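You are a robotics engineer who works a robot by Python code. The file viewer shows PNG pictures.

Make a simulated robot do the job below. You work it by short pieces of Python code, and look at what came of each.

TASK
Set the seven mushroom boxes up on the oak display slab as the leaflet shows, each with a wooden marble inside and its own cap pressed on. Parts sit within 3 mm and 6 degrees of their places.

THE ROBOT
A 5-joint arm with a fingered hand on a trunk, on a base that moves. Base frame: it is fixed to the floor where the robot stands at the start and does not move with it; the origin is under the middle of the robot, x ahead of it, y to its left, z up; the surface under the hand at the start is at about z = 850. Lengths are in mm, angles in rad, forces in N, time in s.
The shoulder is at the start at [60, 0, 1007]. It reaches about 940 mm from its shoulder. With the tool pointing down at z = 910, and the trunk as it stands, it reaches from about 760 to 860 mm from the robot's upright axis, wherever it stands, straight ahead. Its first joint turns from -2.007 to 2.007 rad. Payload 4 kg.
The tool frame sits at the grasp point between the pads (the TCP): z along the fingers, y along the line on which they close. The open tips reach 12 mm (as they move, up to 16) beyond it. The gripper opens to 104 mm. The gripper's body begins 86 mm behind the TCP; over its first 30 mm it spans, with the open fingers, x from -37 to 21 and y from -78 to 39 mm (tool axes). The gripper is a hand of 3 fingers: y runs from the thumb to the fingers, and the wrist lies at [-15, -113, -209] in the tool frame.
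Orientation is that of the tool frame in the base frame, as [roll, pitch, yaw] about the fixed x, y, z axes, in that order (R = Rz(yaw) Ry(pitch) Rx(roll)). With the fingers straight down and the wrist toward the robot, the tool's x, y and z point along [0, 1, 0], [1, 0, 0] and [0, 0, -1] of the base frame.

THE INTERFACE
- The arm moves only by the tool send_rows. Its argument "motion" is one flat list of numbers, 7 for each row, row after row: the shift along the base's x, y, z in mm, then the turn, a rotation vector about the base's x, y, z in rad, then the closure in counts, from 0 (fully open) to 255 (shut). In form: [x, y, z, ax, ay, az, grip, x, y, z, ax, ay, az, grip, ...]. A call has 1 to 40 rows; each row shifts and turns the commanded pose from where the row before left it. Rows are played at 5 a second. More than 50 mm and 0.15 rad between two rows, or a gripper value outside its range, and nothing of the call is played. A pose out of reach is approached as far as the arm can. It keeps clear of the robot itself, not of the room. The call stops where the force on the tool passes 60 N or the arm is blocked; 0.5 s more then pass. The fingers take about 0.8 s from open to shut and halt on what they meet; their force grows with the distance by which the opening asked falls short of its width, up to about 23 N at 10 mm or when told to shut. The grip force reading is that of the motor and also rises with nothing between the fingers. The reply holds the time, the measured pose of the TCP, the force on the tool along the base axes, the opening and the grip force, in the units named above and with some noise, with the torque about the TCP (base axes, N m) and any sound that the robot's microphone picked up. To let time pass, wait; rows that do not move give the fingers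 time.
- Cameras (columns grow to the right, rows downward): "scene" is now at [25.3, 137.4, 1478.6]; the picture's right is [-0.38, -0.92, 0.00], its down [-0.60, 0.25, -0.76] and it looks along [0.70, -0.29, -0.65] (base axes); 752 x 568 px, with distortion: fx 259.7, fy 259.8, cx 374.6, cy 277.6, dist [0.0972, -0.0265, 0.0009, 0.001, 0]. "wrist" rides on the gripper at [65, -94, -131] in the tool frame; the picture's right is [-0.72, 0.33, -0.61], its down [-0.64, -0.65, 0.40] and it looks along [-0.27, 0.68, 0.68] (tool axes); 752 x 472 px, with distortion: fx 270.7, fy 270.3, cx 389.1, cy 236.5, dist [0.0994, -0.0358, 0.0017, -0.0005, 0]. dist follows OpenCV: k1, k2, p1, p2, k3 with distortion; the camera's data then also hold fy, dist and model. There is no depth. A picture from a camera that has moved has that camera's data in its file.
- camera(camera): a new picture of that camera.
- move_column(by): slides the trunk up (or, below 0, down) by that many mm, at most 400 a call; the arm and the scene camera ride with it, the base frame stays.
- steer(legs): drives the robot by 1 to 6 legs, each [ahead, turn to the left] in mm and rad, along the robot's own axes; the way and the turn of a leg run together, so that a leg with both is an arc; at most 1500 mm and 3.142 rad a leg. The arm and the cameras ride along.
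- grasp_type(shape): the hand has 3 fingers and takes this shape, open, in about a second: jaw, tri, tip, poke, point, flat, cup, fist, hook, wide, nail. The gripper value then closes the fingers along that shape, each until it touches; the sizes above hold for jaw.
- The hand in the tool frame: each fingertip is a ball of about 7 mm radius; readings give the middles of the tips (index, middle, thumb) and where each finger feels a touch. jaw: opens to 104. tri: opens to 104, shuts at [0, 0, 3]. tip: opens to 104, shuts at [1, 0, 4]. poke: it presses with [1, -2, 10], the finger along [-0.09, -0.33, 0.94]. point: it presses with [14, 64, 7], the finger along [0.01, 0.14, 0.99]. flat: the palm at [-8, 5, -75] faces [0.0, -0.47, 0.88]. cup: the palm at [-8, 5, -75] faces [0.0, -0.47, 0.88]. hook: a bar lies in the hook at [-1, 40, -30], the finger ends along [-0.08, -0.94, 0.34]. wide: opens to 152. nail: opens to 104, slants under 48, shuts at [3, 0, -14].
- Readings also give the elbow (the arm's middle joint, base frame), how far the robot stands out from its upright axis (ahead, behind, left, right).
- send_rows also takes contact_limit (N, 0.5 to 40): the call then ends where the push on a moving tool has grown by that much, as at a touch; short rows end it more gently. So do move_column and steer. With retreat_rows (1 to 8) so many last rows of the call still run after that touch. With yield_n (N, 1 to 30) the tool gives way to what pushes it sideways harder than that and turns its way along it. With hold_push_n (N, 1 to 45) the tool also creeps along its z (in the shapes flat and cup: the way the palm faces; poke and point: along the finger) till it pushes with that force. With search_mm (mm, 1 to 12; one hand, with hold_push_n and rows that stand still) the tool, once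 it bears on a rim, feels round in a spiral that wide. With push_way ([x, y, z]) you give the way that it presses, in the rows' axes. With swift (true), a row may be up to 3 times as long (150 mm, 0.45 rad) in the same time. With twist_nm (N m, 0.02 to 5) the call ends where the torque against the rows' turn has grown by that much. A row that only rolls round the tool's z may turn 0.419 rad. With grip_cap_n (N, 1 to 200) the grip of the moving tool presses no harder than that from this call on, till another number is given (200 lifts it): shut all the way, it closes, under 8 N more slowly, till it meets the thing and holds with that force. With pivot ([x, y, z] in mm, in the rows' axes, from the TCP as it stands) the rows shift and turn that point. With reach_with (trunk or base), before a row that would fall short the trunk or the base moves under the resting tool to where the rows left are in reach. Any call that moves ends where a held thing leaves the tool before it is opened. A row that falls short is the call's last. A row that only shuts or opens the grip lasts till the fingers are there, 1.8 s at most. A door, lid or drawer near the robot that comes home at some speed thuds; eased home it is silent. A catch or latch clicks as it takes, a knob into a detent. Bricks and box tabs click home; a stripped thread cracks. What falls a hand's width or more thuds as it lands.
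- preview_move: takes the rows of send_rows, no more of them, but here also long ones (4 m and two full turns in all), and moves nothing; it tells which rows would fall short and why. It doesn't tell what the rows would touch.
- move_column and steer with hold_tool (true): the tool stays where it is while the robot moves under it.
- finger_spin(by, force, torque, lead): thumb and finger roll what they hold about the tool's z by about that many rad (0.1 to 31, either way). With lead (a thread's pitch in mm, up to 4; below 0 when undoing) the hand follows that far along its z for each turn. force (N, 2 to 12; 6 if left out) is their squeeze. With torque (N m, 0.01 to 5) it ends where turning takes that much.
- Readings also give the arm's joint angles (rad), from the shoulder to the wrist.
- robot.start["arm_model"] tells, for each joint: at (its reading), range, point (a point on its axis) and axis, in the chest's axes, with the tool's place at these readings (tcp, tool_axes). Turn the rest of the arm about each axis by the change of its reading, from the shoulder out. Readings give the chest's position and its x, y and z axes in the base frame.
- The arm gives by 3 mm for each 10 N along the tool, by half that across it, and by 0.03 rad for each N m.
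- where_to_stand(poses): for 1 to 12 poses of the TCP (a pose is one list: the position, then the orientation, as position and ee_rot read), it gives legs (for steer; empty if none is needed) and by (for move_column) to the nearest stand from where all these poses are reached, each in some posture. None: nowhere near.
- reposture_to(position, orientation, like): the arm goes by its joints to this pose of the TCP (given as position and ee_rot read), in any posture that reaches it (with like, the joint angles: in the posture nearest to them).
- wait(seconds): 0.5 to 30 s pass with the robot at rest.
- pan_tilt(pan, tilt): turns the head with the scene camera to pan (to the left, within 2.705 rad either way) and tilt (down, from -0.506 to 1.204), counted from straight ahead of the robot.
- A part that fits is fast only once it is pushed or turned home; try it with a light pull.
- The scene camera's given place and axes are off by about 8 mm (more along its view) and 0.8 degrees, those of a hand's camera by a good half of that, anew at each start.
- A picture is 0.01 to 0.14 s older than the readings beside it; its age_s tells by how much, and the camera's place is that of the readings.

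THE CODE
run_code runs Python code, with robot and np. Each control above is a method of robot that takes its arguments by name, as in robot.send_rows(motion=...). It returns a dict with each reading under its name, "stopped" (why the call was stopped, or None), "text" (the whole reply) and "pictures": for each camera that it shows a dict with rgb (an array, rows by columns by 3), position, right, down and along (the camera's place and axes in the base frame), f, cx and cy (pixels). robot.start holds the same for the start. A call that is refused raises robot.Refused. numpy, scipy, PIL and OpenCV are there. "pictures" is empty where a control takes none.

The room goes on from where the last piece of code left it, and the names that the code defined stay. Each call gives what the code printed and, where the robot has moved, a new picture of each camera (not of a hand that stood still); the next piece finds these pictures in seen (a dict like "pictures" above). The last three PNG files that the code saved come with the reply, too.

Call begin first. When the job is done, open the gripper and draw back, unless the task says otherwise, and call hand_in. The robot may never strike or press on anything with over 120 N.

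Request:
begin()

```text
The code runs in /workdir/runs/start0.
t: 0.0
position: [389.3, -199.3, 1019.2]
ee_rot: [3.139, -0.007, 0.977]
wrist_force: [-0.2, -1.1, -0.9]
wrist_torque: [0.02, 0.02, -0.01]
opening: 103.4
grip_force: 0.1
shape: jaw
fingertips: [[5.9, 57.8, 2.8], [-10.9, 58.9, 4.2], [-0.1, -58.9, 1.9]]
joint angles: [0.585, -0.307, 0.0, 2.306, 0.0, 0.497, 0.012]
elbow: [3.9, 35.5, 1342.4]
trunk travel left (down, up): [-520.0, 470.0]
robot x, y, heading: [-0.2, -1.7, 0.001]
stands out: [452.0, 286.0, 326.0, 326.0]
chest position: [-0.0, -0.5, 1006.3]
chest axes: [[1.0, 0.0, 0.0], [0.0, 1.0, -0.0001], [0.0, 0.0001, 1.0]]
head pan, tilt: [-0.394, 0.71]
at 0 s; pictures: scene, wrist
```

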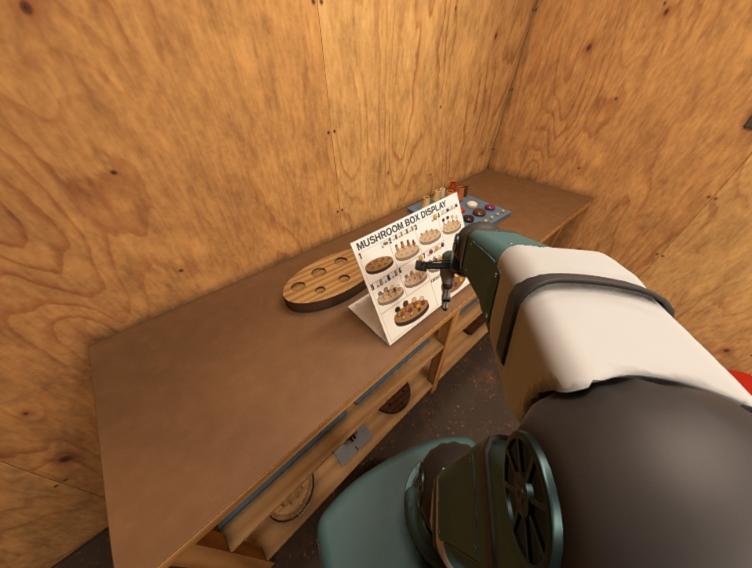

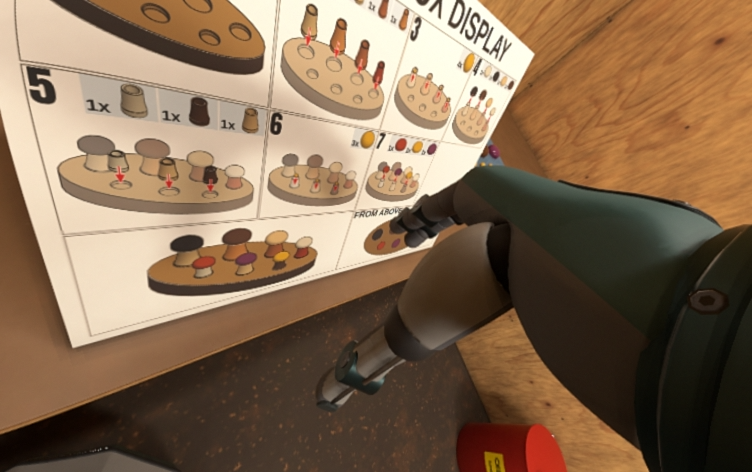

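```python
import numpy as np, cv2, json, time
from PIL import Image
s=robot.start
for k,v in s.items():
    if k!='pictures': print(k, v)
for c,p in s['pictures'].items():
    print(c,{k:v for k,v in p.items() if k!='rgb'})
def save(name,rgb,crop=None,scale=1):
    im=rgb
    if crop is not None:
        x0,y0,x1,y1=crop; im=im[y0:y1,x0:x1]
    if scale!=1: im=cv2.resize(im,None,fx=scale,fy=scale,interpolation=cv2.INTER_CUBIC)
    Image.fromarray(im).save(name)
save('a.png',s['pictures']['scene']['rgb'],(270,160,530,360),5)
save('b.png',s['pictures']['wrist']['rgb'],(0,0,560,360),2.5)
```

```text
stopped None
text t: 0.0
position: [389.3, -199.3, 1019.2]
ee_rot: [3.139, -0.007, 0.977]
wrist_force: [-0.2, -1.1, -0.9]
wrist_torque: [0.02, 0.02, -0.01]
opening: 103.4
grip_force: 0.1
shape: jaw
fingertips: [[5.9, 57.8, 2.8], [-10.9, 58.9, 4.2], [-0.1, -58.9, 1.9]]
joint angles: [0.585, -0.307, 0.0, 2.306, 0.0, 0.497, 0.012]
elbow: [3.9, 35.5, 1342.4]
trunk travel left (down, up): [-520.0, 470.0]
robot x, y, heading: [-0.2, -1.7, 0.001]
stands out: [452.0, 286.0, 326.0, 326.0]
chest position: [-0.0, -0.5, 1006.3]
chest axes: [[1.0, 0.0, 0.0], [0.0, 1.0, -0.0001], [0.0, 0.0001, 1.0]]
head pan, tilt: [-0.394, 0.71]
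t 0.0
position [389.3, -199.3, 1019.2]
ee_rot [3.139, -0.007, 0.977]
wrist_force [-0.2, -1.1, -0.9]
wrist_torque [0.02, 0.02, -0.01]
opening 103.4
grip_force 0.1
shape jaw
fingertips [[5.9, 57.8, 2.8], [-10.9, 58.9, 4.2], [-0.1, -58.9, 1.9]]
joint angles [0.585, -0.307, 0.0, 2.306, 0.0, 0.497, 0.012]
elbow [3.9, 35.5, 1342.4]
trunk travel left (down, up) [-520.0, 470.0]
robot x, y, heading [-0.2, -1.7, 0.001]
stands out [452.0, 286.0, 326.0, 326.0]
chest position [-0.0, -0.5, 1006.3]
chest axes [[1.0, 0.0, 0.0], [0.0, 1.0, -0.0001], [0.0, 0.0001, 1.0]]
head pan, tilt [-0.394, 0.71]
arm_model {'at': [0.58416, -0.30718, 0.0, 2.30575, 0.0, 0.49742, 0.01292], 'range': [[-1.95477, 1.95477], [-0.31416, 2.70526], [0.0, 0.0], [0.03491, 2.56563], [0.0, 0.0], [-2.00713, 2.00713], [-3.00197, 3.00197]], 'point': [[60.0, -0.1, -99.9], [60.0, -0.1, 0.1], [34.3, 16.9, 97.1], [4.1, 36.9, 334.8], [103.2, -28.6, 321.8], [286.2, -149.6, 221.7], [321.3, -172.9, 165.8]], 'axis': [[0.0, 0.0001, -1.0], [0.5516, 0.8341, 0.0], [0.0, 0.0, 0.0], [0.5516, 0.8341, 0.0], [0.0, 0.0, 0.0], [0.5516, 0.8341, 0.0], [0.502, -0.3319, -0.7987]], 'slides': [False, False, False, False, False, False, False], 'tcp': [389.6, -199.3, 12.6], 'tool_axes': [[0.5601, 0.8284, 0.0078], [0.8284, -0.5601, -0.0001], [0.0043, 0.0065, -1.0]]}
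scene {'position': array([  25.3,  137.4, 1478.6]), 'right': array([-3.846e-01, -9.231e-01,  1.000e-04]), 'down': array([-0.6022,  0.2508, -0.7579]), 'along': array([ 0.6996, -0.2915, -0.6524]), 'f': 259.7, 'cx': 374.6, 'cy': 277.6, 'fy': 259.8, 'dist': array([ 0.0972, -0.0265,  0.0009,  0.001 ,  0.    ]), 'model': 'radial', 'age_s': 0.016}
wrist {'position': array([ 347.6,  -93.3, 1151.9]), 'right': array([-0.1352, -0.7823,  0.6081]), 'down': array([-0.8976, -0.1631, -0.4094]), 'along': array([ 0.4195, -0.6011, -0.6802]), 'f': 270.7, 'cx': 389.1, 'cy': 236.5, 'fy': 270.3, 'dist': array([ 0.0994, -0.0358,  0.0017, -0.0005,  0.    ]), 'model': 'radial', 'age_s': 0.023}
at 0 s; pictures: a.png, b.png
```

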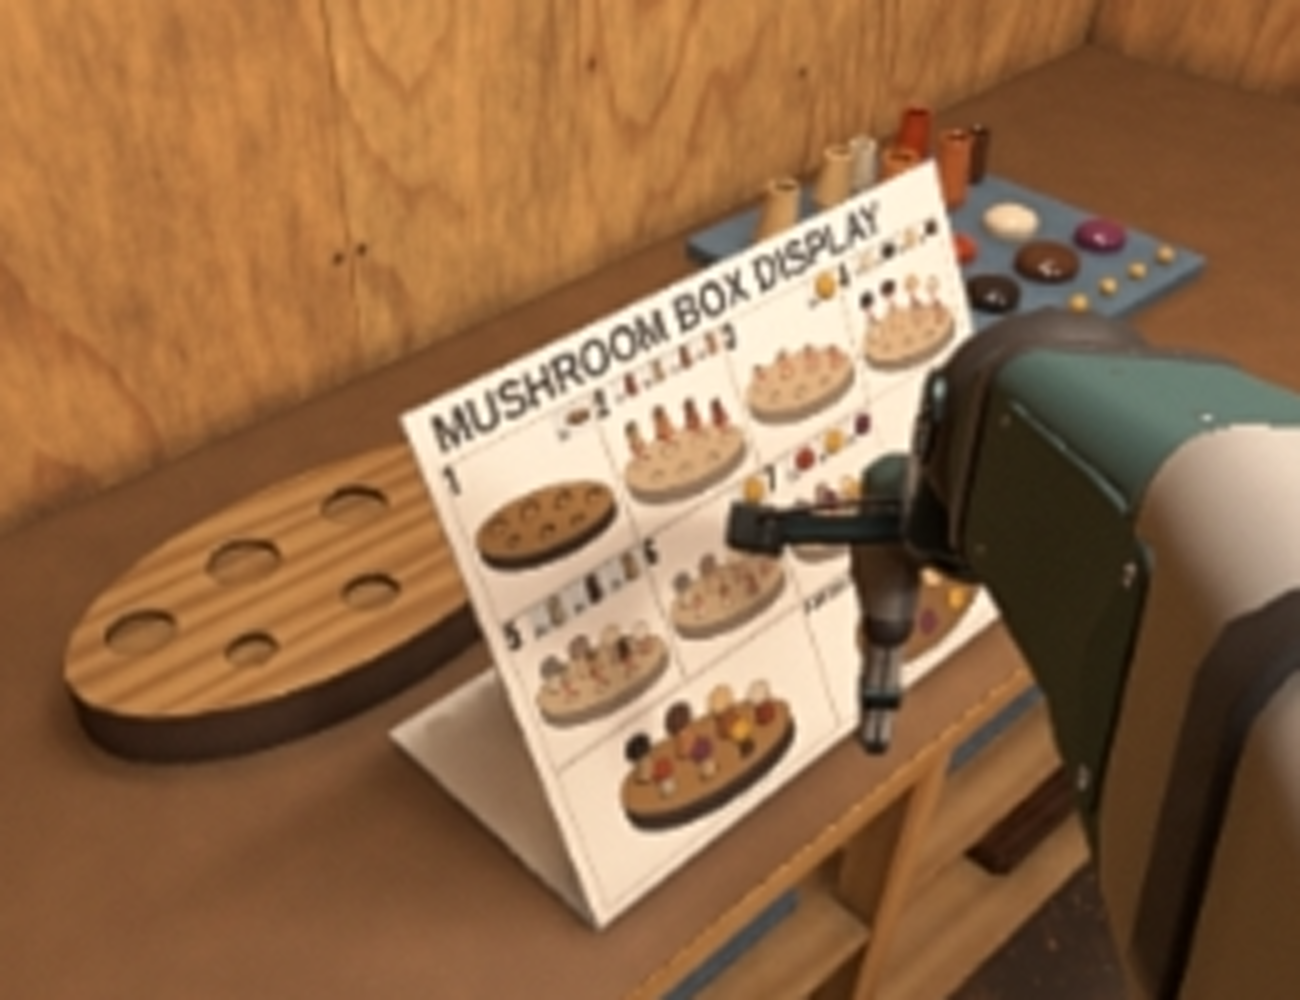

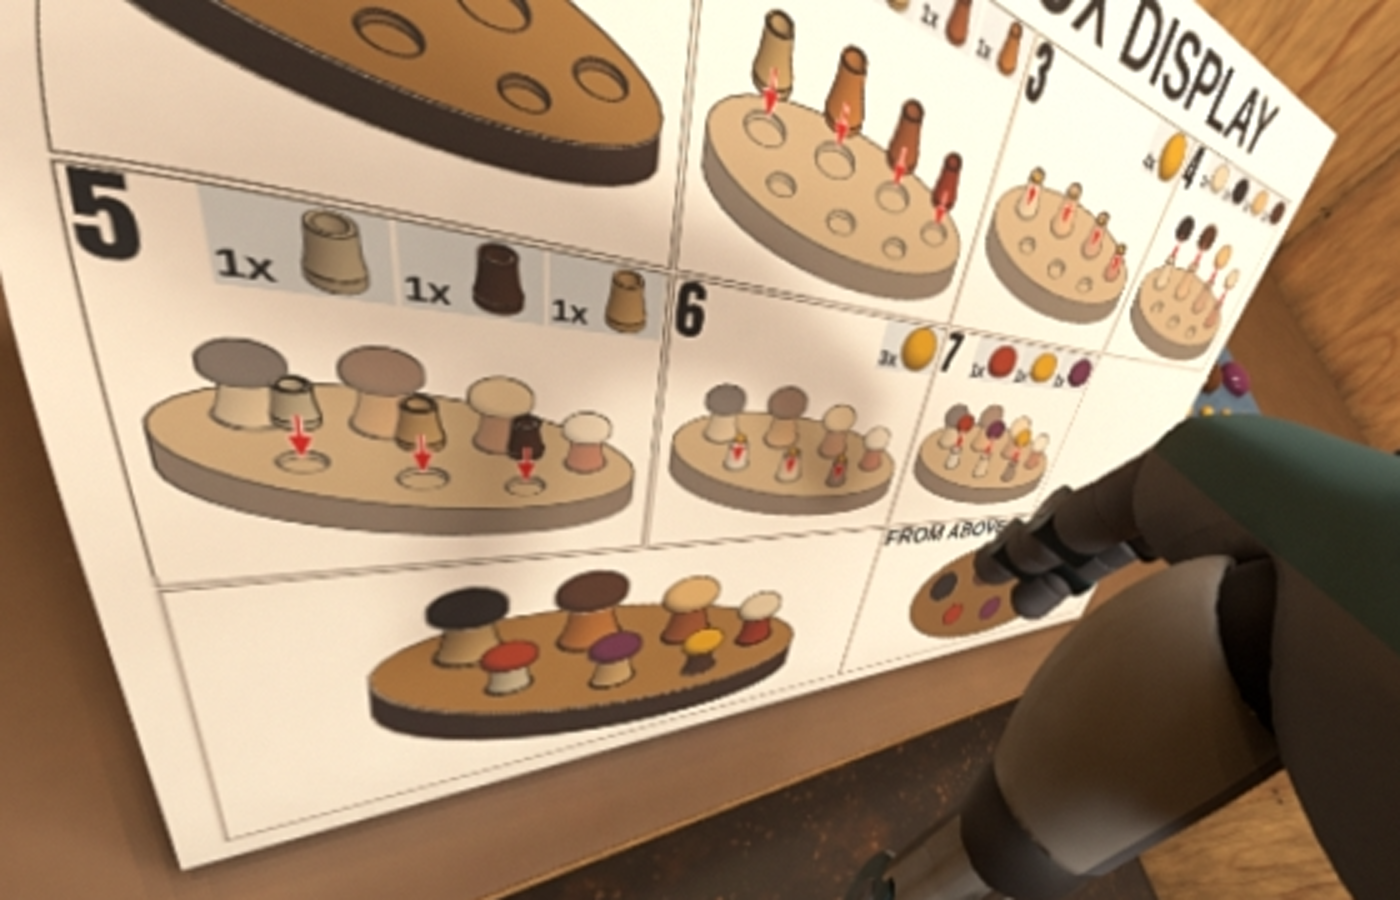

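```python
from scipy.spatial.transform import Rotation as Rot
def K_of(p): return np.array([[p['f'],0,p['cx']],[0,p.get('fy',p['f']),p['cy']],[0,0,1.]])
def Rc(p):
    M=np.array([p['right'],p['down'],p['along']],float).T
    U,_,Vt=np.linalg.svd(M); return U@Vt
def ray(p,uv):
    uv=np.array(uv,float).reshape(-1,1,2)
    n=cv2.undistortPointsIter(uv,K_of(p),np.array(p['dist']),None,None,(cv2.TERM_CRITERIA_COUNT|cv2.TERM_CRITERIA_EPS,100,1e-9)).reshape(-1,2)
    d=np.c_[n,np.ones(len(n))]@Rc(p).T
    return d/np.linalg.norm(d,axis=1)[:,None]
def onz(p,uv,z):
    d=ray(p,uv); o=np.array(p['position'],float)
    return o+d*((z-o[2])/d[:,2])[:,None]
def proj(p,X):
    X=np.array(X,float).reshape(-1,3)
    c=(X-np.array(p['position']))@Rc(p)
    x=c[:,0]/c[:,2]; y=c[:,1]/c[:,2]; k1,k2,p1,p2,k3=p['dist']
    r2=x*x+y*y; f=1+k1*r2+k2*r2*r2+k3*r2**3
    xd=x*f+2*p1*x*y+p2*(r2+2*x*x); yd=y*f+p1*(r2+2*y*y)+2*p2*x*y
    return np.c_[p['f']*xd+p['cx'],p.get('fy',p['f'])*yd+p['cy']]
def tri(obs):
    A=np.zeros((3,3));b=np.zeros(3)
    for p,uv in obs:
        d=ray(p,uv)[0];M=np.eye(3)-np.outer(d,d);A+=M;b+=M@np.array(p['position'])
    X=np.linalg.solve(A,b)
    return X,[np.round(proj(p,X)[0]-np.array(uv),1) for p,uv in obs]
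np.set_printoptions(precision=2,suppress=True,linewidth=160)
S0=s['pictures']['scene'];W0=s['pictures']['wrist']
def sc(x,y): return (270+(x+.5)/5-.5,160+(y+.5)/5-.5)
print('leaf BL',onz(S0,sc(600,930),850),'back',onz(S0,sc(390,738),850))
print('slab left',onz(S0,sc(70,690),875), onz(S0,sc(140,632),875),onz(S0,sc(355,503),875))
print('tray',onz(S0,[sc(690,245),sc(1205,260),sc(990,175)],855))
print('bench',onz(S0,[(89,345),(113,566),(490,170),(593,196),(300,450)],850))
print(tri([(S0,sc(600,930)),(W0,(73,347))]))
print(tri([(S0,sc(935,160)),(W0,(534,53))]))
```

```text
leaf BL [[411.03 -69.28 850.  ]] back [[596.47  -4.95 850.  ]]
slab left [[694.45 177.79 875.  ]] [[733.13 126.84 875.  ]] [[817.94 -50.83 875.  ]]
tray [[1141.2  -515.62  855.  ]
 [ 900.82 -966.38  855.  ]
 [1157.68 -905.55  855.  ]]
bench [[  739.77   676.01   850.  ]
 [  220.9    499.07   850.  ]
 [ 1428.98 -1291.5    850.  ]
 [  869.8  -1482.79   850.  ]
 [  259.18   205.68   850.  ]]
(array([388.81, -58.67, 884.63]), [array([0.4, 0.2]), array([-1.6, -1.4])])
(array([ 732.36, -462.71, 1108.97]), [array([-0., -0.]), array([0. , 0.1])])
at 0 s; pictures: none, as the robot has not moved
```

```python
LOG=[]
def snap(cam):
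    r=robot.camera(camera=cam); p=r['pictures'][cam]; p=dict(p); p['r']={k:v for k,v in r.items() if k!='pictures'}; LOG.append((cam,p)); return p
r=robot.move_column(by=100); print(r['text'])
S1=snap('scene');W1=snap('wrist')
r=robot.move_column(by=100); print(r['text'])
S2=snap('scene');W2=snap('wrist')
save('a.png',W1['rgb'],None,2);save('b.png',W2['rgb'],None,2)
print(W2['r'].keys())
```

```text
t: 1.8
position: [389.6, -199.0, 1119.6]
ee_rot: [-3.141, -0.008, 0.979]
wrist_force: [0.5, -0.6, 0.7]
wrist_torque: [-0.01, 0.01, -0.01]
opening: 103.4
grip_force: 0.0
shape: jaw
fingertips: [[5.9, 57.8, 2.8], [-10.9, 58.9, 4.2], [-0.1, -58.9, 1.9]]
joint angles: [0.583, -0.307, 0.0, 2.306, 0.0, 0.497, 0.014]
elbow: [6.5, 35.3, 1438.9]
trunk travel left (down, up): [-620.0, 370.0]
robot x, y, heading: [-0.2, -1.7, 0.001]
stands out: [453.0, 286.0, 326.0, 326.0]
chest position: [-0.9, 0.6, 1106.9]
chest axes: [[1.0, 0.0, 0.0], [0.0, 1.0, -0.0002], [0.0, 0.0002, 1.0]]
head pan, tilt: [-0.394, 0.71]
t: 3.5
position: [389.7, -198.0, 1218.2]
ee_rot: [-3.141, -0.008, 0.979]
wrist_force: [0.7, -0.9, -0.8]
wrist_torque: [-0.04, 0.0, 0.03]
opening: 103.4
grip_force: 0.0
shape: jaw
fingertips: [[5.9, 57.8, 2.8], [-10.9, 58.9, 4.2], [-0.1, -58.9, 1.9]]
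joint angles: [0.583, -0.307, 0.0, 2.309, 0.0, 0.496, 0.014]
elbow: [5.6, 36.2, 1541.3]
trunk travel left (down, up): [-720.0, 270.0]
robot x, y, heading: [-0.2, -1.7, 0.001]
stands out: [452.0, 286.0, 326.0, 326.0]
chest position: [1.3, 0.7, 1206.4]
chest axes: [[1.0, 0.0, 0.0], [0.0, 1.0, -0.0002], [0.0, 0.0002, 1.0]]
head pan, tilt: [-0.394, 0.71]
dict_keys(['stopped', 'text', 'taken'])
at 4 s; pictures: scene, wrist, a.png, b.png
```

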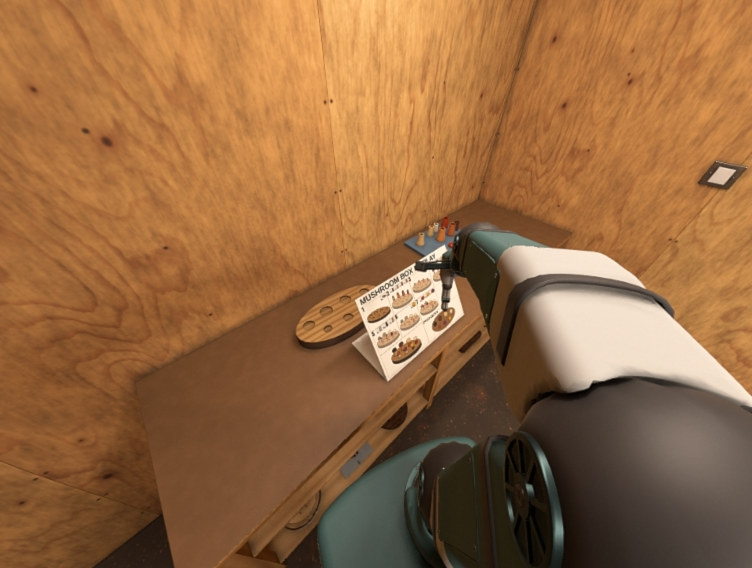

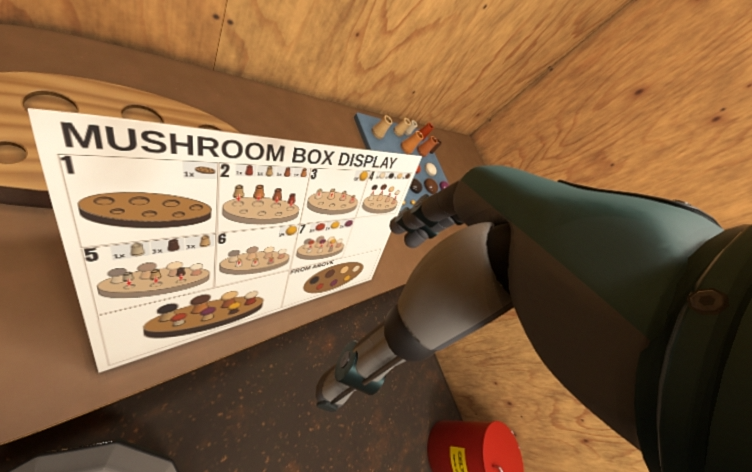

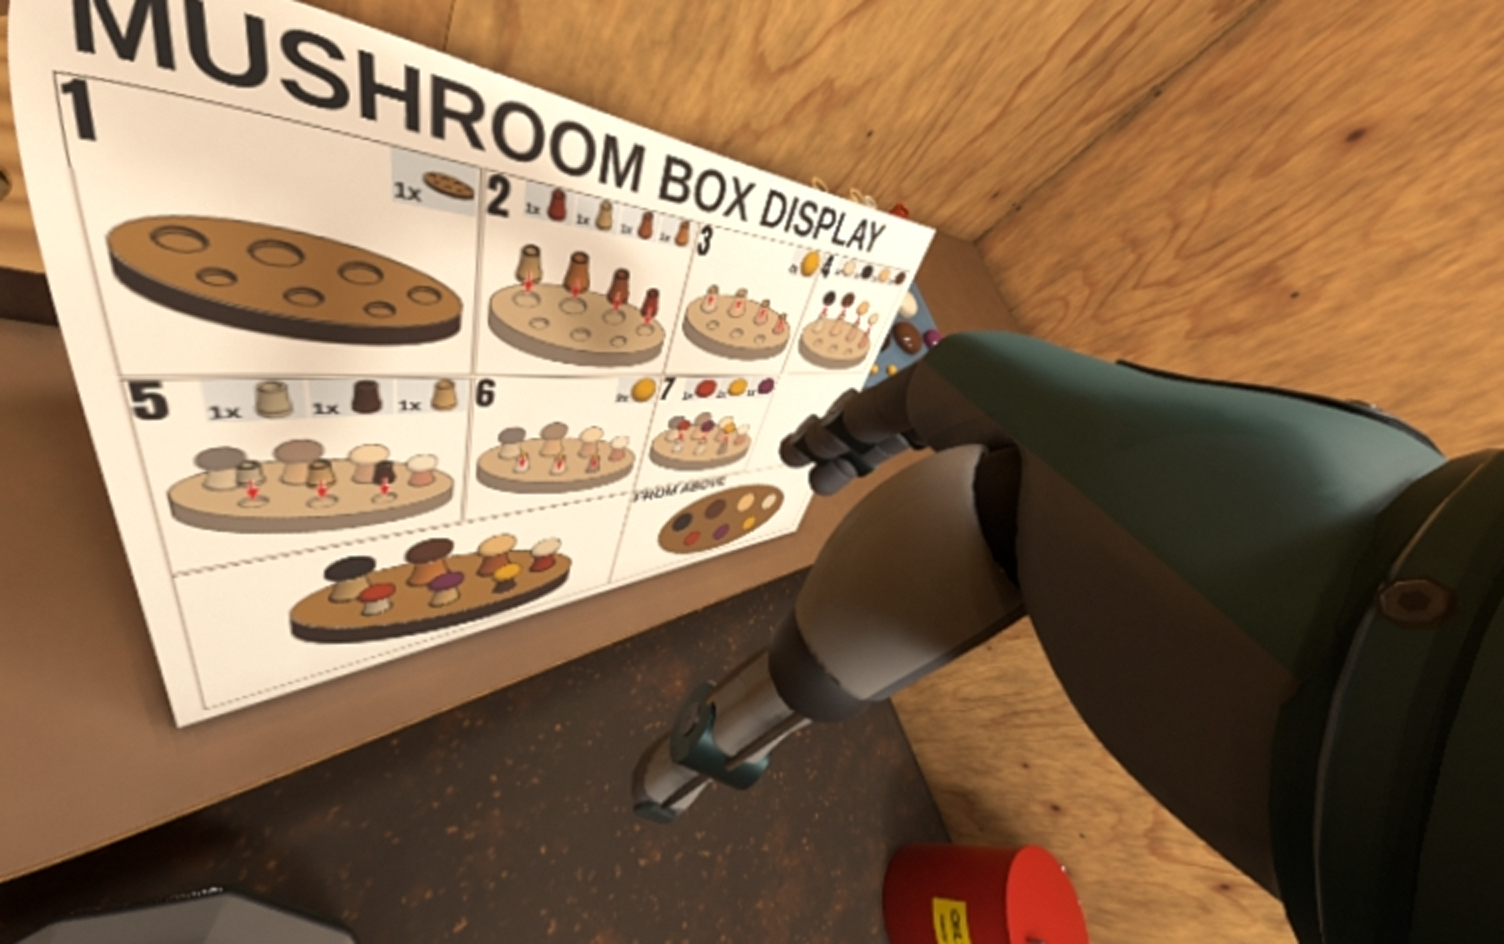

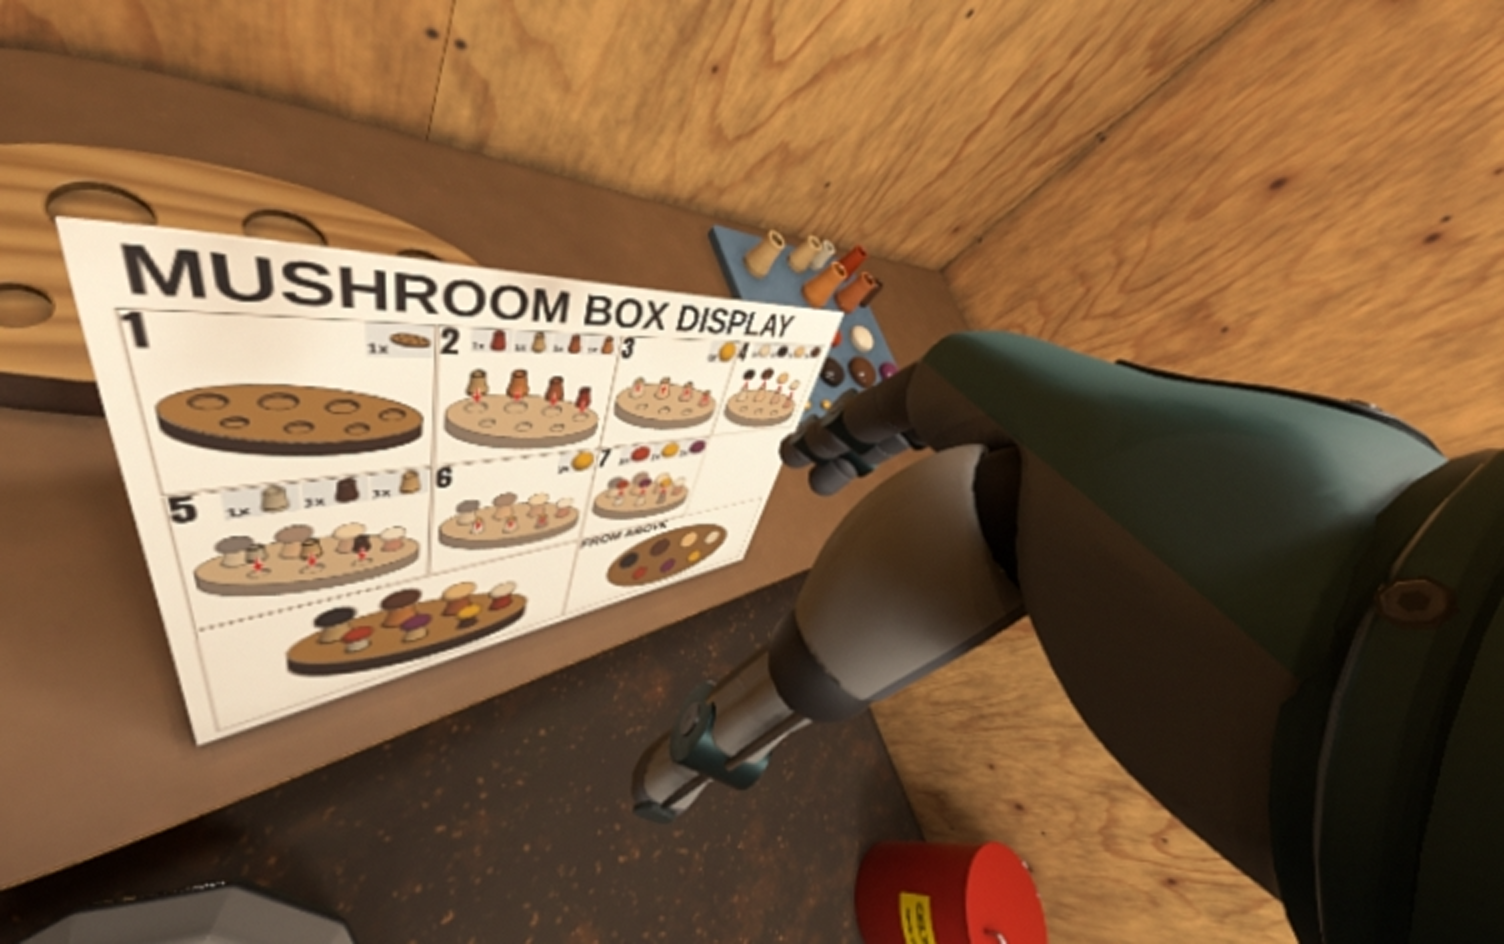

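```python
h=lambda x,y:((x+.5)/2-.5,(y+.5)/2-.5)
BL=tri([(W0,(73,347)),(W1,h(178,727)),(W2,h(197,744)),(S0,sc(600,930)),(S2,(387,381))]);print(BL)
TR=tri([(W0,(534,53)),(W1,h(935,230)),(W2,h(843,312)),(S0,sc(935,160))]);print(TR)
TL=tri([(W2,h(56,216)),(S0,sc(402,417)),(S2,(355,300))]);print(TL)
BR=tri([(W1,h(797,530)),(W2,h(744,560)),(S2,(465,315))]);print(BR)
print(W2['r'])
def rect(p,O,ex,ey,w,hh,res=0.3):
    xs=np.arange(0,w,res);ys=np.arange(0,hh,res)
    X=O[None,None]+xs[None,:,None]*ex+ys[:,None,None]*ey
    uv=proj(p,X.reshape(-1,3)).reshape(len(ys),len(xs),2).astype(np.float32)
    return cv2.remap(p['rgb'],uv[...,0],uv[...,1],cv2.INTER_CUBIC)
ex=TR[0]-TL[0];w=np.linalg.norm(ex);ex/=w;ey=BL[0]-TL[0];hh=np.linalg.norm(ey);ey/=hh
print(w,hh,ex,ey)
save('a.png',rect(W1,TL[0],ex,ey,w,hh));save('b.png',rect(W0,TL[0],ex,ey,w,hh))
```

```text
(array([388.83, -58.7 , 890.29]), [array([-2.8, -2.9]), array([ 0.8, -2.4]), array([-1.5, -0.2]), array([ 0.5, -1.1]), array([0.8, 1.9])])
(array([ 685.9 , -420.27, 1114.46]), [array([1.1, 0.8]), array([ 5.1, -4. ]), array([ 3.8, -3.7]), array([-2.1,  5.8])])
(array([ 526.16,  -11.74, 1137.51]), [array([ -3.2, -16.3]), array([1.4, 0.6]), array([0.5, 2.3])])
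(array([ 522.6 , -448.46,  876.15]), [array([ 5.2, -1.8]), array([ 1.8, -1.6]), array([-2.1,  3.5])])
{'stopped': None, 'text': 'taken', 'taken': ''}
439.2596492455551 286.6766829711304 [ 0.36 -0.93 -0.05] [-0.48 -0.16 -0.86]
at 4 s; pictures: a.png, b.png
```

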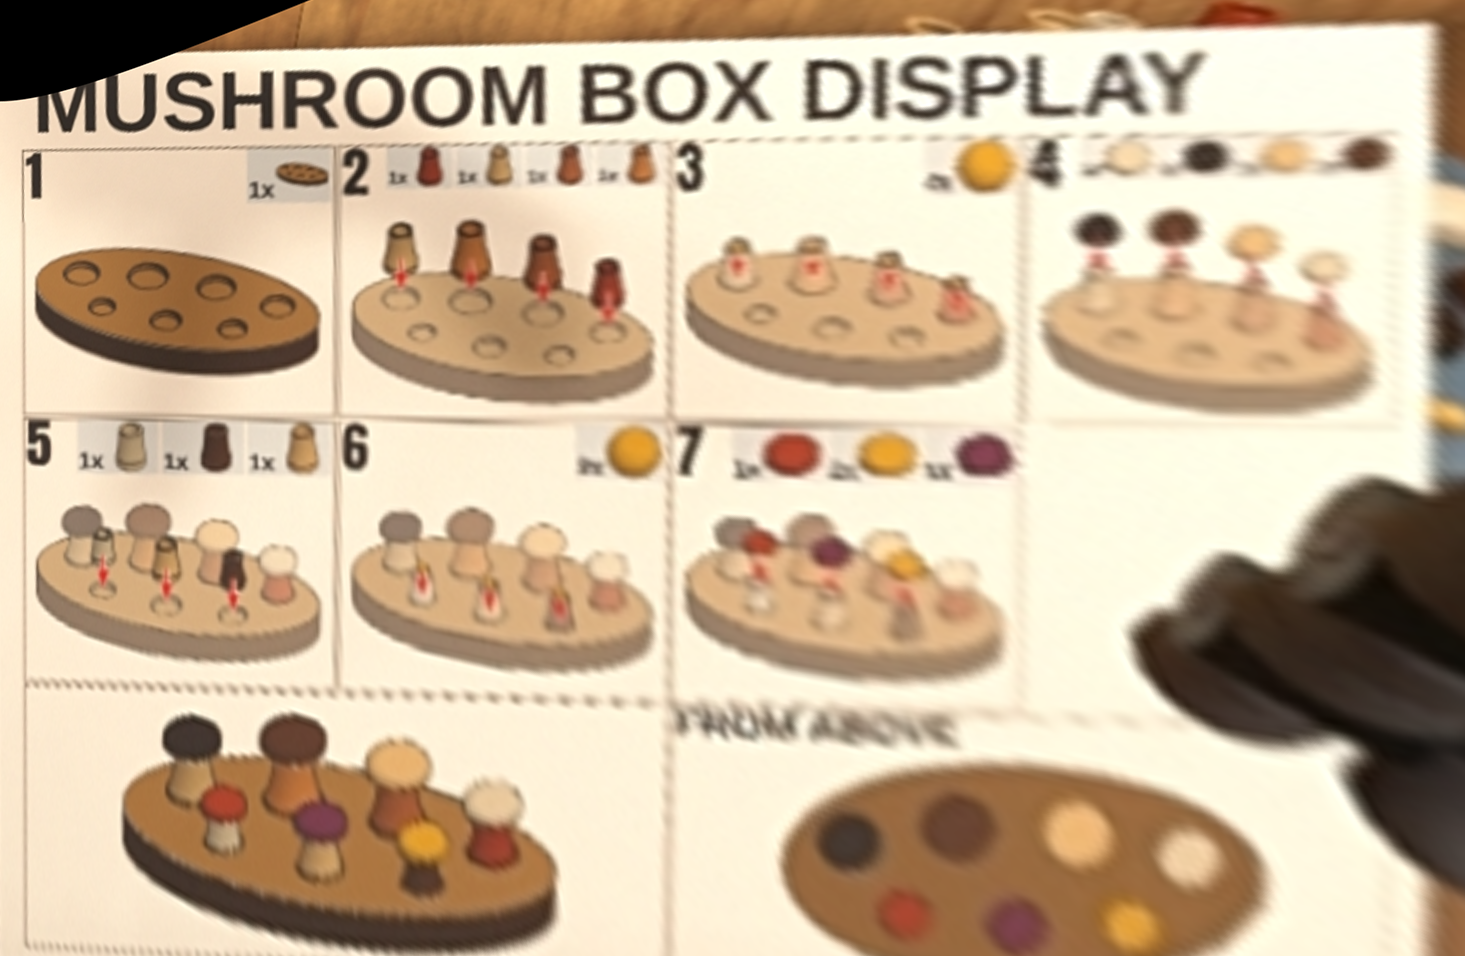

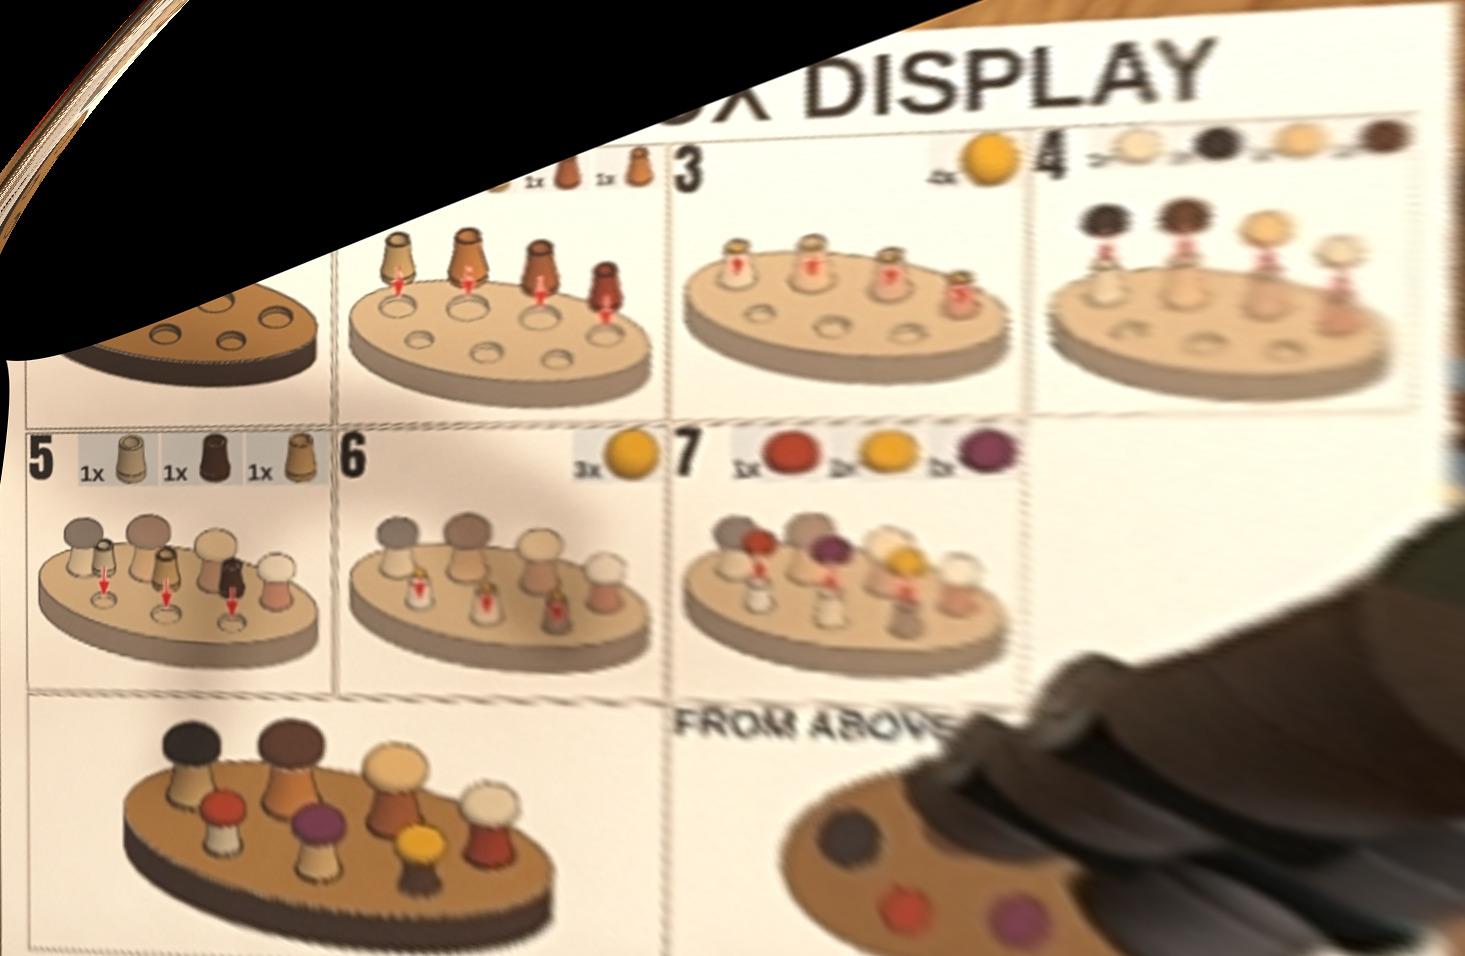

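```python
ims=[]
for pan,tilt in [(-1.3,1.0),(0.6,1.15),(1.9,1.0),(-2.5,1.0)]:
    r=robot.pan_tilt(pan=pan,tilt=tilt); p=snap('scene'); ims.append(p)
save('a.png',np.vstack([np.hstack([ims[0]['rgb'],ims[1]['rgb']]),np.hstack([ims[2]['rgb'],ims[3]['rgb']])]))
r=robot.pan_tilt(pan=-0.3,tilt=0.9)
for p in ims: print(p['position'])
```

```text
[ -39.8  100.4 1654.1]
[  -7.2  208.9 1643.6]
[ -84.5  244.3 1654.2]
[-120.3  127.8 1654. ]
at 16 s; pictures: scene, wrist, a.png
```

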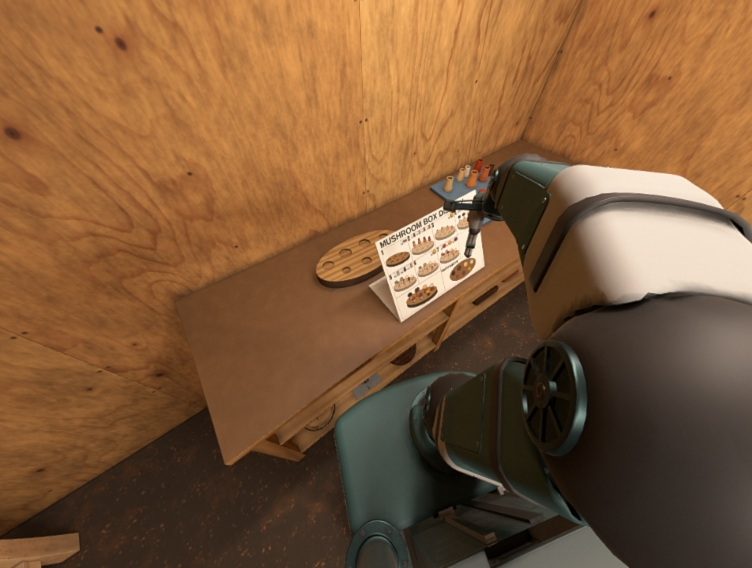

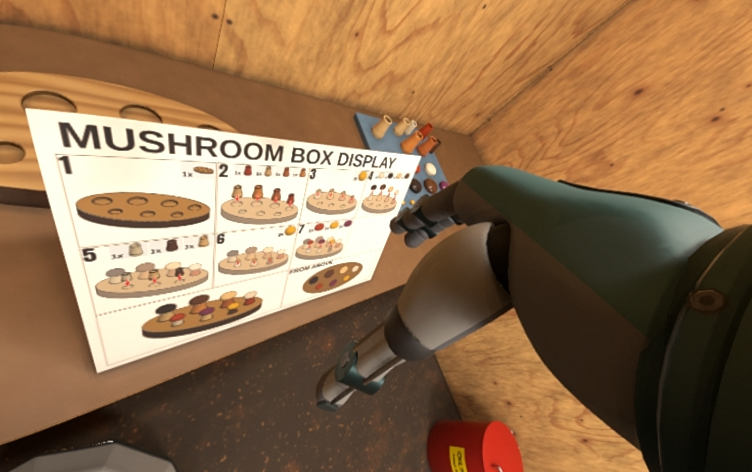

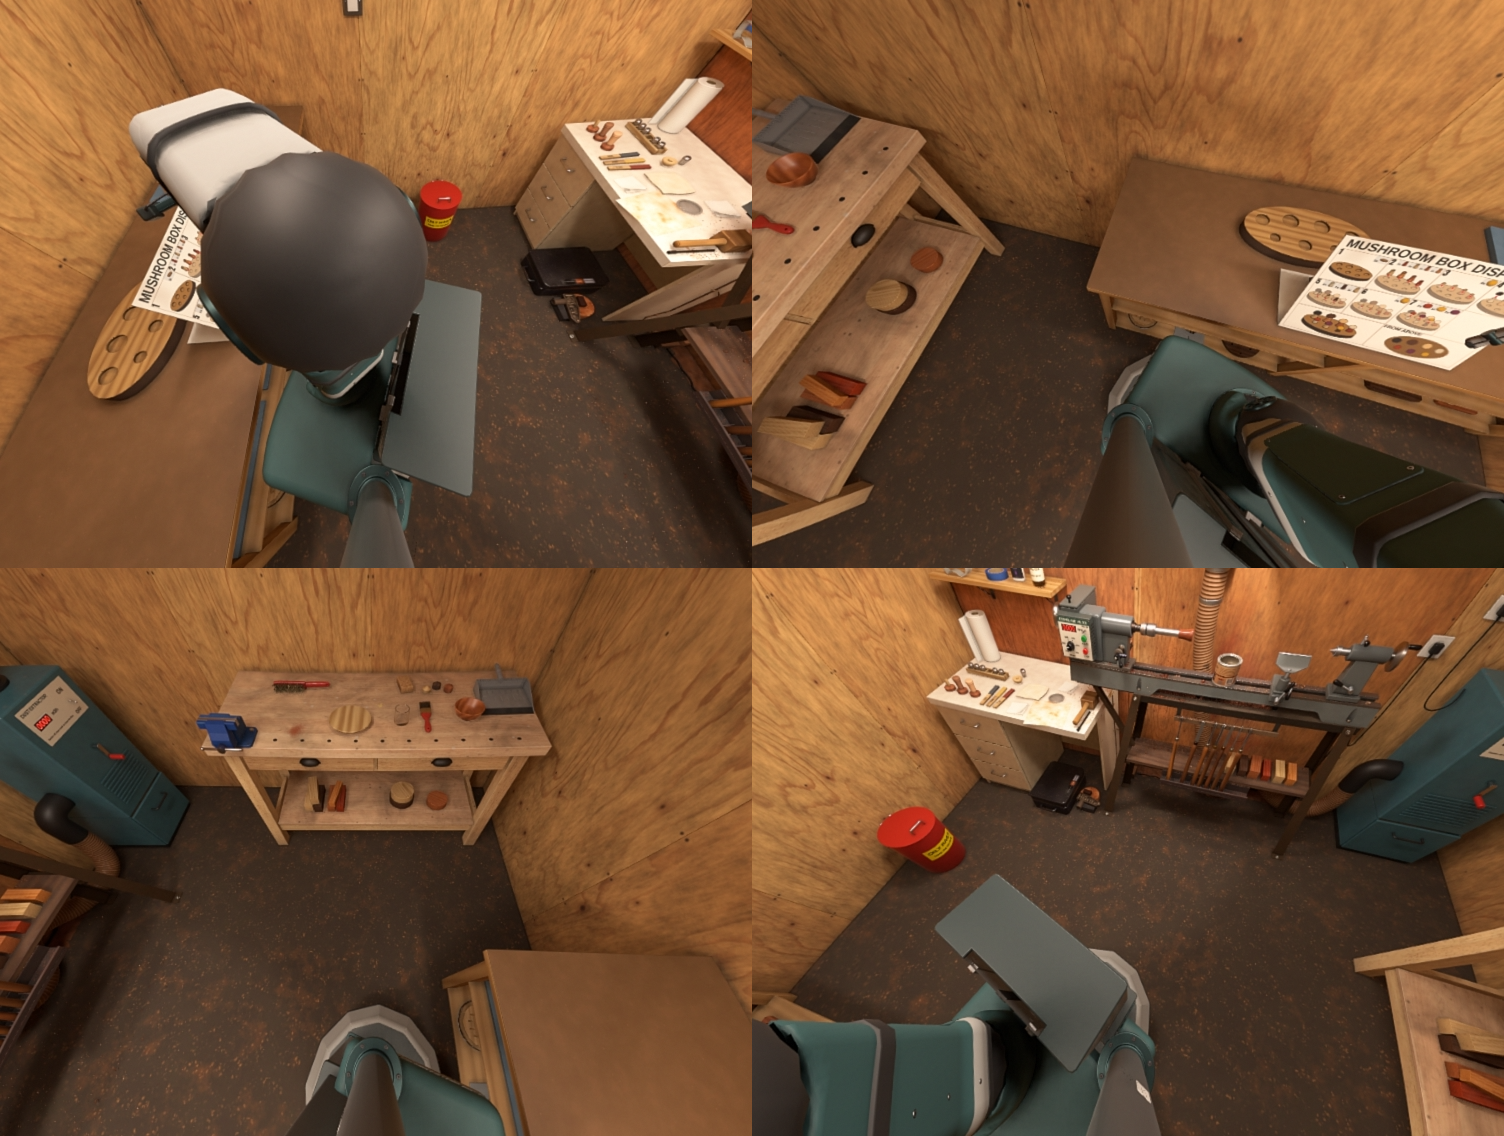

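```python
AM=s['arm_model']
JI=[0,1,3,5,6]
q0=np.array(AM['at'])[JI]; PT=np.array(AM['point'])[JI]; AX=np.array(AM['axis'])[JI]; AX/=np.linalg.norm(AX,axis=1)[:,None]
RG=np.array(AM['range'])[JI]
R0=np.array(AM['tool_axes']).T; U,_,Vt=np.linalg.svd(R0); R0=U@Vt; P0=np.array(AM['tcp'])
def fk(q,pts=False):
    R=np.eye(3);t=np.zeros(3);J=[]
    for i in range(5):
        J.append(R@PT[i]+t)
        Ri=Rot.from_rotvec(AX[i]*(q[i]-q0[i])).as_matrix(); ti=PT[i]-Ri@PT[i]
        t=R@ti+t; R=R@Ri
    if pts: return R@P0+t,R@R0,J
    return R@P0+t,R@R0
def eul(R): return Rot.from_matrix(R).as_euler('xyz')
def mat(e): return Rot.from_euler('xyz',e).as_matrix()
def state():
    return robot.wait(seconds=0.5)
r=state(); print(r['text'])
def chest(r):
    A=np.array(r['chest axes']).T; U,_,Vt=np.linalg.svd(A); return np.array(r['chest position']),U@Vt
def jq(r): return np.array(r['joint angles'])[JI]
c,C=chest(r); p,R=fk(jq(r)); print(c+C@p,eul(C@R))
from scipy.optimize import least_squares
def ik(pos,zdir,c,C,qi):
    # position + tool z direction (5 dof)
    pos=C.T@(np.array(pos)-c); z=C.T@np.array(zdir,float); z/=np.linalg.norm(z)
    def f(q):
        p,R=fk(q); return np.r_[p-pos,300*(R[:,2]-z)]
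    o=least_squares(f,np.clip(qi,RG[:,0]+1e-3,RG[:,1]-1e-3),bounds=(RG[:,0],RG[:,1]))
    p,R=fk(o.x); return o.x,C@R,np.linalg.norm(o.fun)
for P in [(500,0,1218),(600,50,1200),(700,80,1100),(780,0,1000),(780,0,920),(850,0,920)]:
    q,R,e=ik(P,(0,0,-1),c,C,jq(r)); print(P,q,eul(R),round(e,2),[c+C@j for j in fk(q,True)[2][2:4]])
```

```text
t: 16.2
position: [388.9, -199.2, 1219.7]
ee_rot: [3.141, -0.007, 0.976]
wrist_force: [0.0, 0.3, 0.4]
mean force: [-0.21, 0.26, 0.31]
wrist_torque: [0.0, -0.01, -0.03]
opening: 103.4
grip_force: 0.1
shape: jaw
fingertips: [[5.9, 57.8, 2.8], [-10.9, 58.9, 4.2], [-0.1, -58.9, 1.9]]
joint angles: [0.585, -0.307, 0.0, 2.306, 0.0, 0.496, 0.012]
elbow: [5.2, 36.5, 1543.0]
trunk travel left (down, up): [-720.0, 270.0]
robot x, y, heading: [-0.2, -1.7, 0.001]
stands out: [452.0, 286.0, 326.0, 326.0]
chest position: [1.3, 0.6, 1206.4]
chest axes: [[1.0, 0.0, 0.0], [0.0, 1.0, -0.0001], [0.0, 0.0001, 1.0]]
head pan, tilt: [-0.298, 0.901]
[ 390.89 -199.12 1218.99] [ 3.14 -0.01  0.98]
(500, 0, 1218) [ 0.04 -0.14  2.16  0.48  0.  ] [ 3.14 -0.    1.53] 0.0 [array([  50.61,    0.94, 1547.68]), array([ 386.02,  -11.04, 1427.21])]
(600, 50, 1200) [-0.06  0.17  1.87  0.46  0.  ] [3.14 0.   1.63] 0.0 [array([ 154.61,    6.49, 1534.79]), array([ 487.67,   27.71, 1409.21])]
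(700, 80, 1100) [-0.1   0.57  1.59  0.34  0.  ] [3.14 0.   1.67] 0.0 [array([ 273.44,   21.88, 1473.06]), array([ 588.57,   53.61, 1309.21])]
(780, 0, 1000) [0.02 0.92 1.26 0.32 0.  ] [-3.14 -0.    1.55] 0.0 [array([ 354.17,   -5.85, 1381.72]), array([ 666.18,  -12.63, 1209.21])]
(780, 0, 920) [0.02 1.07 1.23 0.2  0.  ] [-3.14 -0.    1.55] 0.0 [array([ 376.57,   -6.34, 1337.16]), array([ 666.18,  -12.63, 1129.21])]
(850, 0, 920) [0.02 1.34 0.68 0.48 0.  ] [3.14 0.   1.55] 0.0 [array([ 400.05,   -6.21, 1247.98]), array([ 736.21,  -12.85, 1129.21])]
at 16 s; pictures: scene, wrist
```

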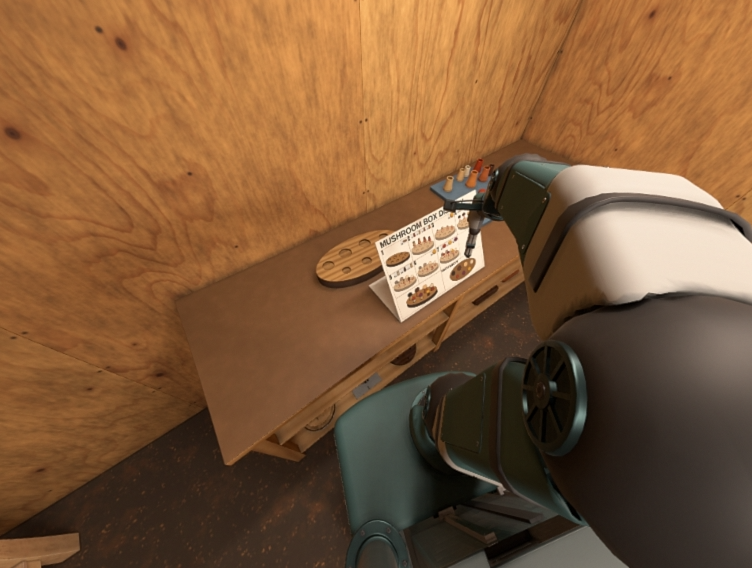

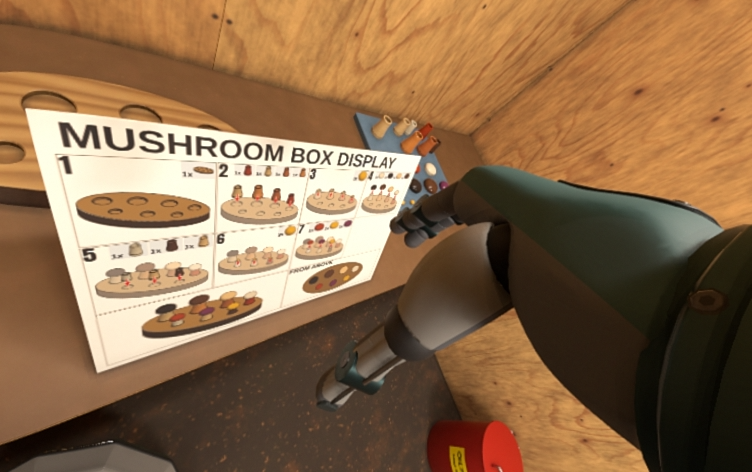

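```python
LAST=r
GRIP=0
def pose(r): return np.array(r['position'],float),mat(r['ee_rot'])
def short(r,tag=''):
    print(tag,'t',r['t'],'pos',r['position'],'rot',r['ee_rot'],'F',r.get('mean force',r['wrist_force']),'open',r['opening'],'gf',r['grip_force'],'STOP:' if r['stopped'] else '',r['stopped'] or '', [l for l in r['text'].split('\n') if any(k in l for k in('sound','touch','heard','short'))])
def plan(p0,Ra,q,c,C,targets,step=30,astep=0.1,grip=None):
    rows=[];g=GRIP if grip is None else grip
    pp=p0.copy();Rp=Ra.copy();zs=Ra[:,2].copy()
    for pos,zd in targets:
        pos=np.array(pos,float);zd=np.array(zd,float);zd/=np.linalg.norm(zd)
        qe,Re,e=ik(pos,zd,c,C,q)
        ang=np.linalg.norm(Rot.from_matrix(Re@Rp.T).as_rotvec())
        n=int(max(1,np.ceil(np.linalg.norm(pos-pp)/step),np.ceil(ang/astep)))
        ps=pp.copy();zs=Rp[:,2].copy()
        for i in range(1,n+1):
            P=ps+(pos-ps)*i/n;Z=zs+(zd-zs)*i/n
            q,Rn,e=ik(P,Z,c,C,q)
            if e>1.5: raise RuntimeError(f'unreachable {P} {e} {q}')
            rows.append(list(P-pp)+list(Rot.from_matrix(Rn@Rp.T).as_rotvec())+[g]); pp=P;Rp=Rn
    return rows,q
def send(rows,**kw):
    global LAST
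    for i in range(0,len(rows),40):
        LAST=robot.send_rows(motion=[float(x) for row in rows[i:i+40] for x in row],**kw)
        if LAST['stopped']: break
    return LAST
DOWN=(0,0,-1)
def goto(pos,zd=DOWN,step=30,via=(),verbose=True,**kw):
    r=LAST;p0,Ra=pose(r);c,C=chest(r)
    rows,q=plan(p0,Ra,jq(r),c,C,[(v,zd) for v in via]+[(pos,zd)],step)
    r=send(rows,**kw)
    if verbose: short(r)
    return r
def meas(n=3):
    global LAST
    rs=[robot.wait(seconds=0.5) for _ in range(n)]
    LAST=dict(rs[-1]);
    LAST['position']=np.mean([x['position'] for x in rs],0).round(2).tolist()
    LAST['ee_rot']=Rot.from_euler('xyz',[x['ee_rot'] for x in rs]).mean().as_euler('xyz').round(4).tolist()
    LAST['chest position']=np.mean([x['chest position'] for x in rs],0).round(2).tolist()
    LAST['joint angles']=np.mean([x['joint angles'] for x in rs],0).round(4).tolist()
    LAST['mean force']=np.mean([x['mean force'] for x in rs],0).round(2).tolist()
    return LAST
def shot(cam='wrist',n=2):
    m=meas(n); p=snap(cam); p['m']={k:v for k,v in m.items() if k!='pictures'}; return p
CAL=[]
CAL.append(shot())
goto((480,0,1220)); CAL.append(shot())
goto((600,100,1220)); CAL.append(shot())
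goto((700,0,1220)); CAL.append(shot())
print(LAST['text'])
save('a.png',np.vstack([np.hstack([CAL[0]['rgb'],CAL[1]['rgb']]),np.hstack([CAL[2]['rgb'],CAL[3]['rgb']])]))
```

```text
Traceback (most recent call last):
  File "code7", line 49, in <module>
    goto((480,0,1220)); CAL.append(shot())
    ~~~~^^^^^^^^^^^^^^
  File "code7", line 31, in goto
    rows,q=plan(p0,Ra,jq(r),c,C,[(v,zd) for v in via]+[(pos,zd)],step)
           ~~~~^^^^^^^^^^^^^^^^^^^^^^^^^^^^^^^^^^^^^^^^^^^^^^^^^^^^^^^
  File "code7", line 19, in plan
    if e>1.5: raise RuntimeError(f'unreachable {P} {e} {q}')
              ^^^^^^^^^^^^^^^^^^^^^^^^^^^^^^^^^^^^^^^^^^^^^^
RuntimeError: unreachable [ 400.29 -174.3  1219.74] 1.5968065057012044 [ 0.52 -0.31  2.31  0.5   0.01]
at 17 s; pictures: scene, wrist
```

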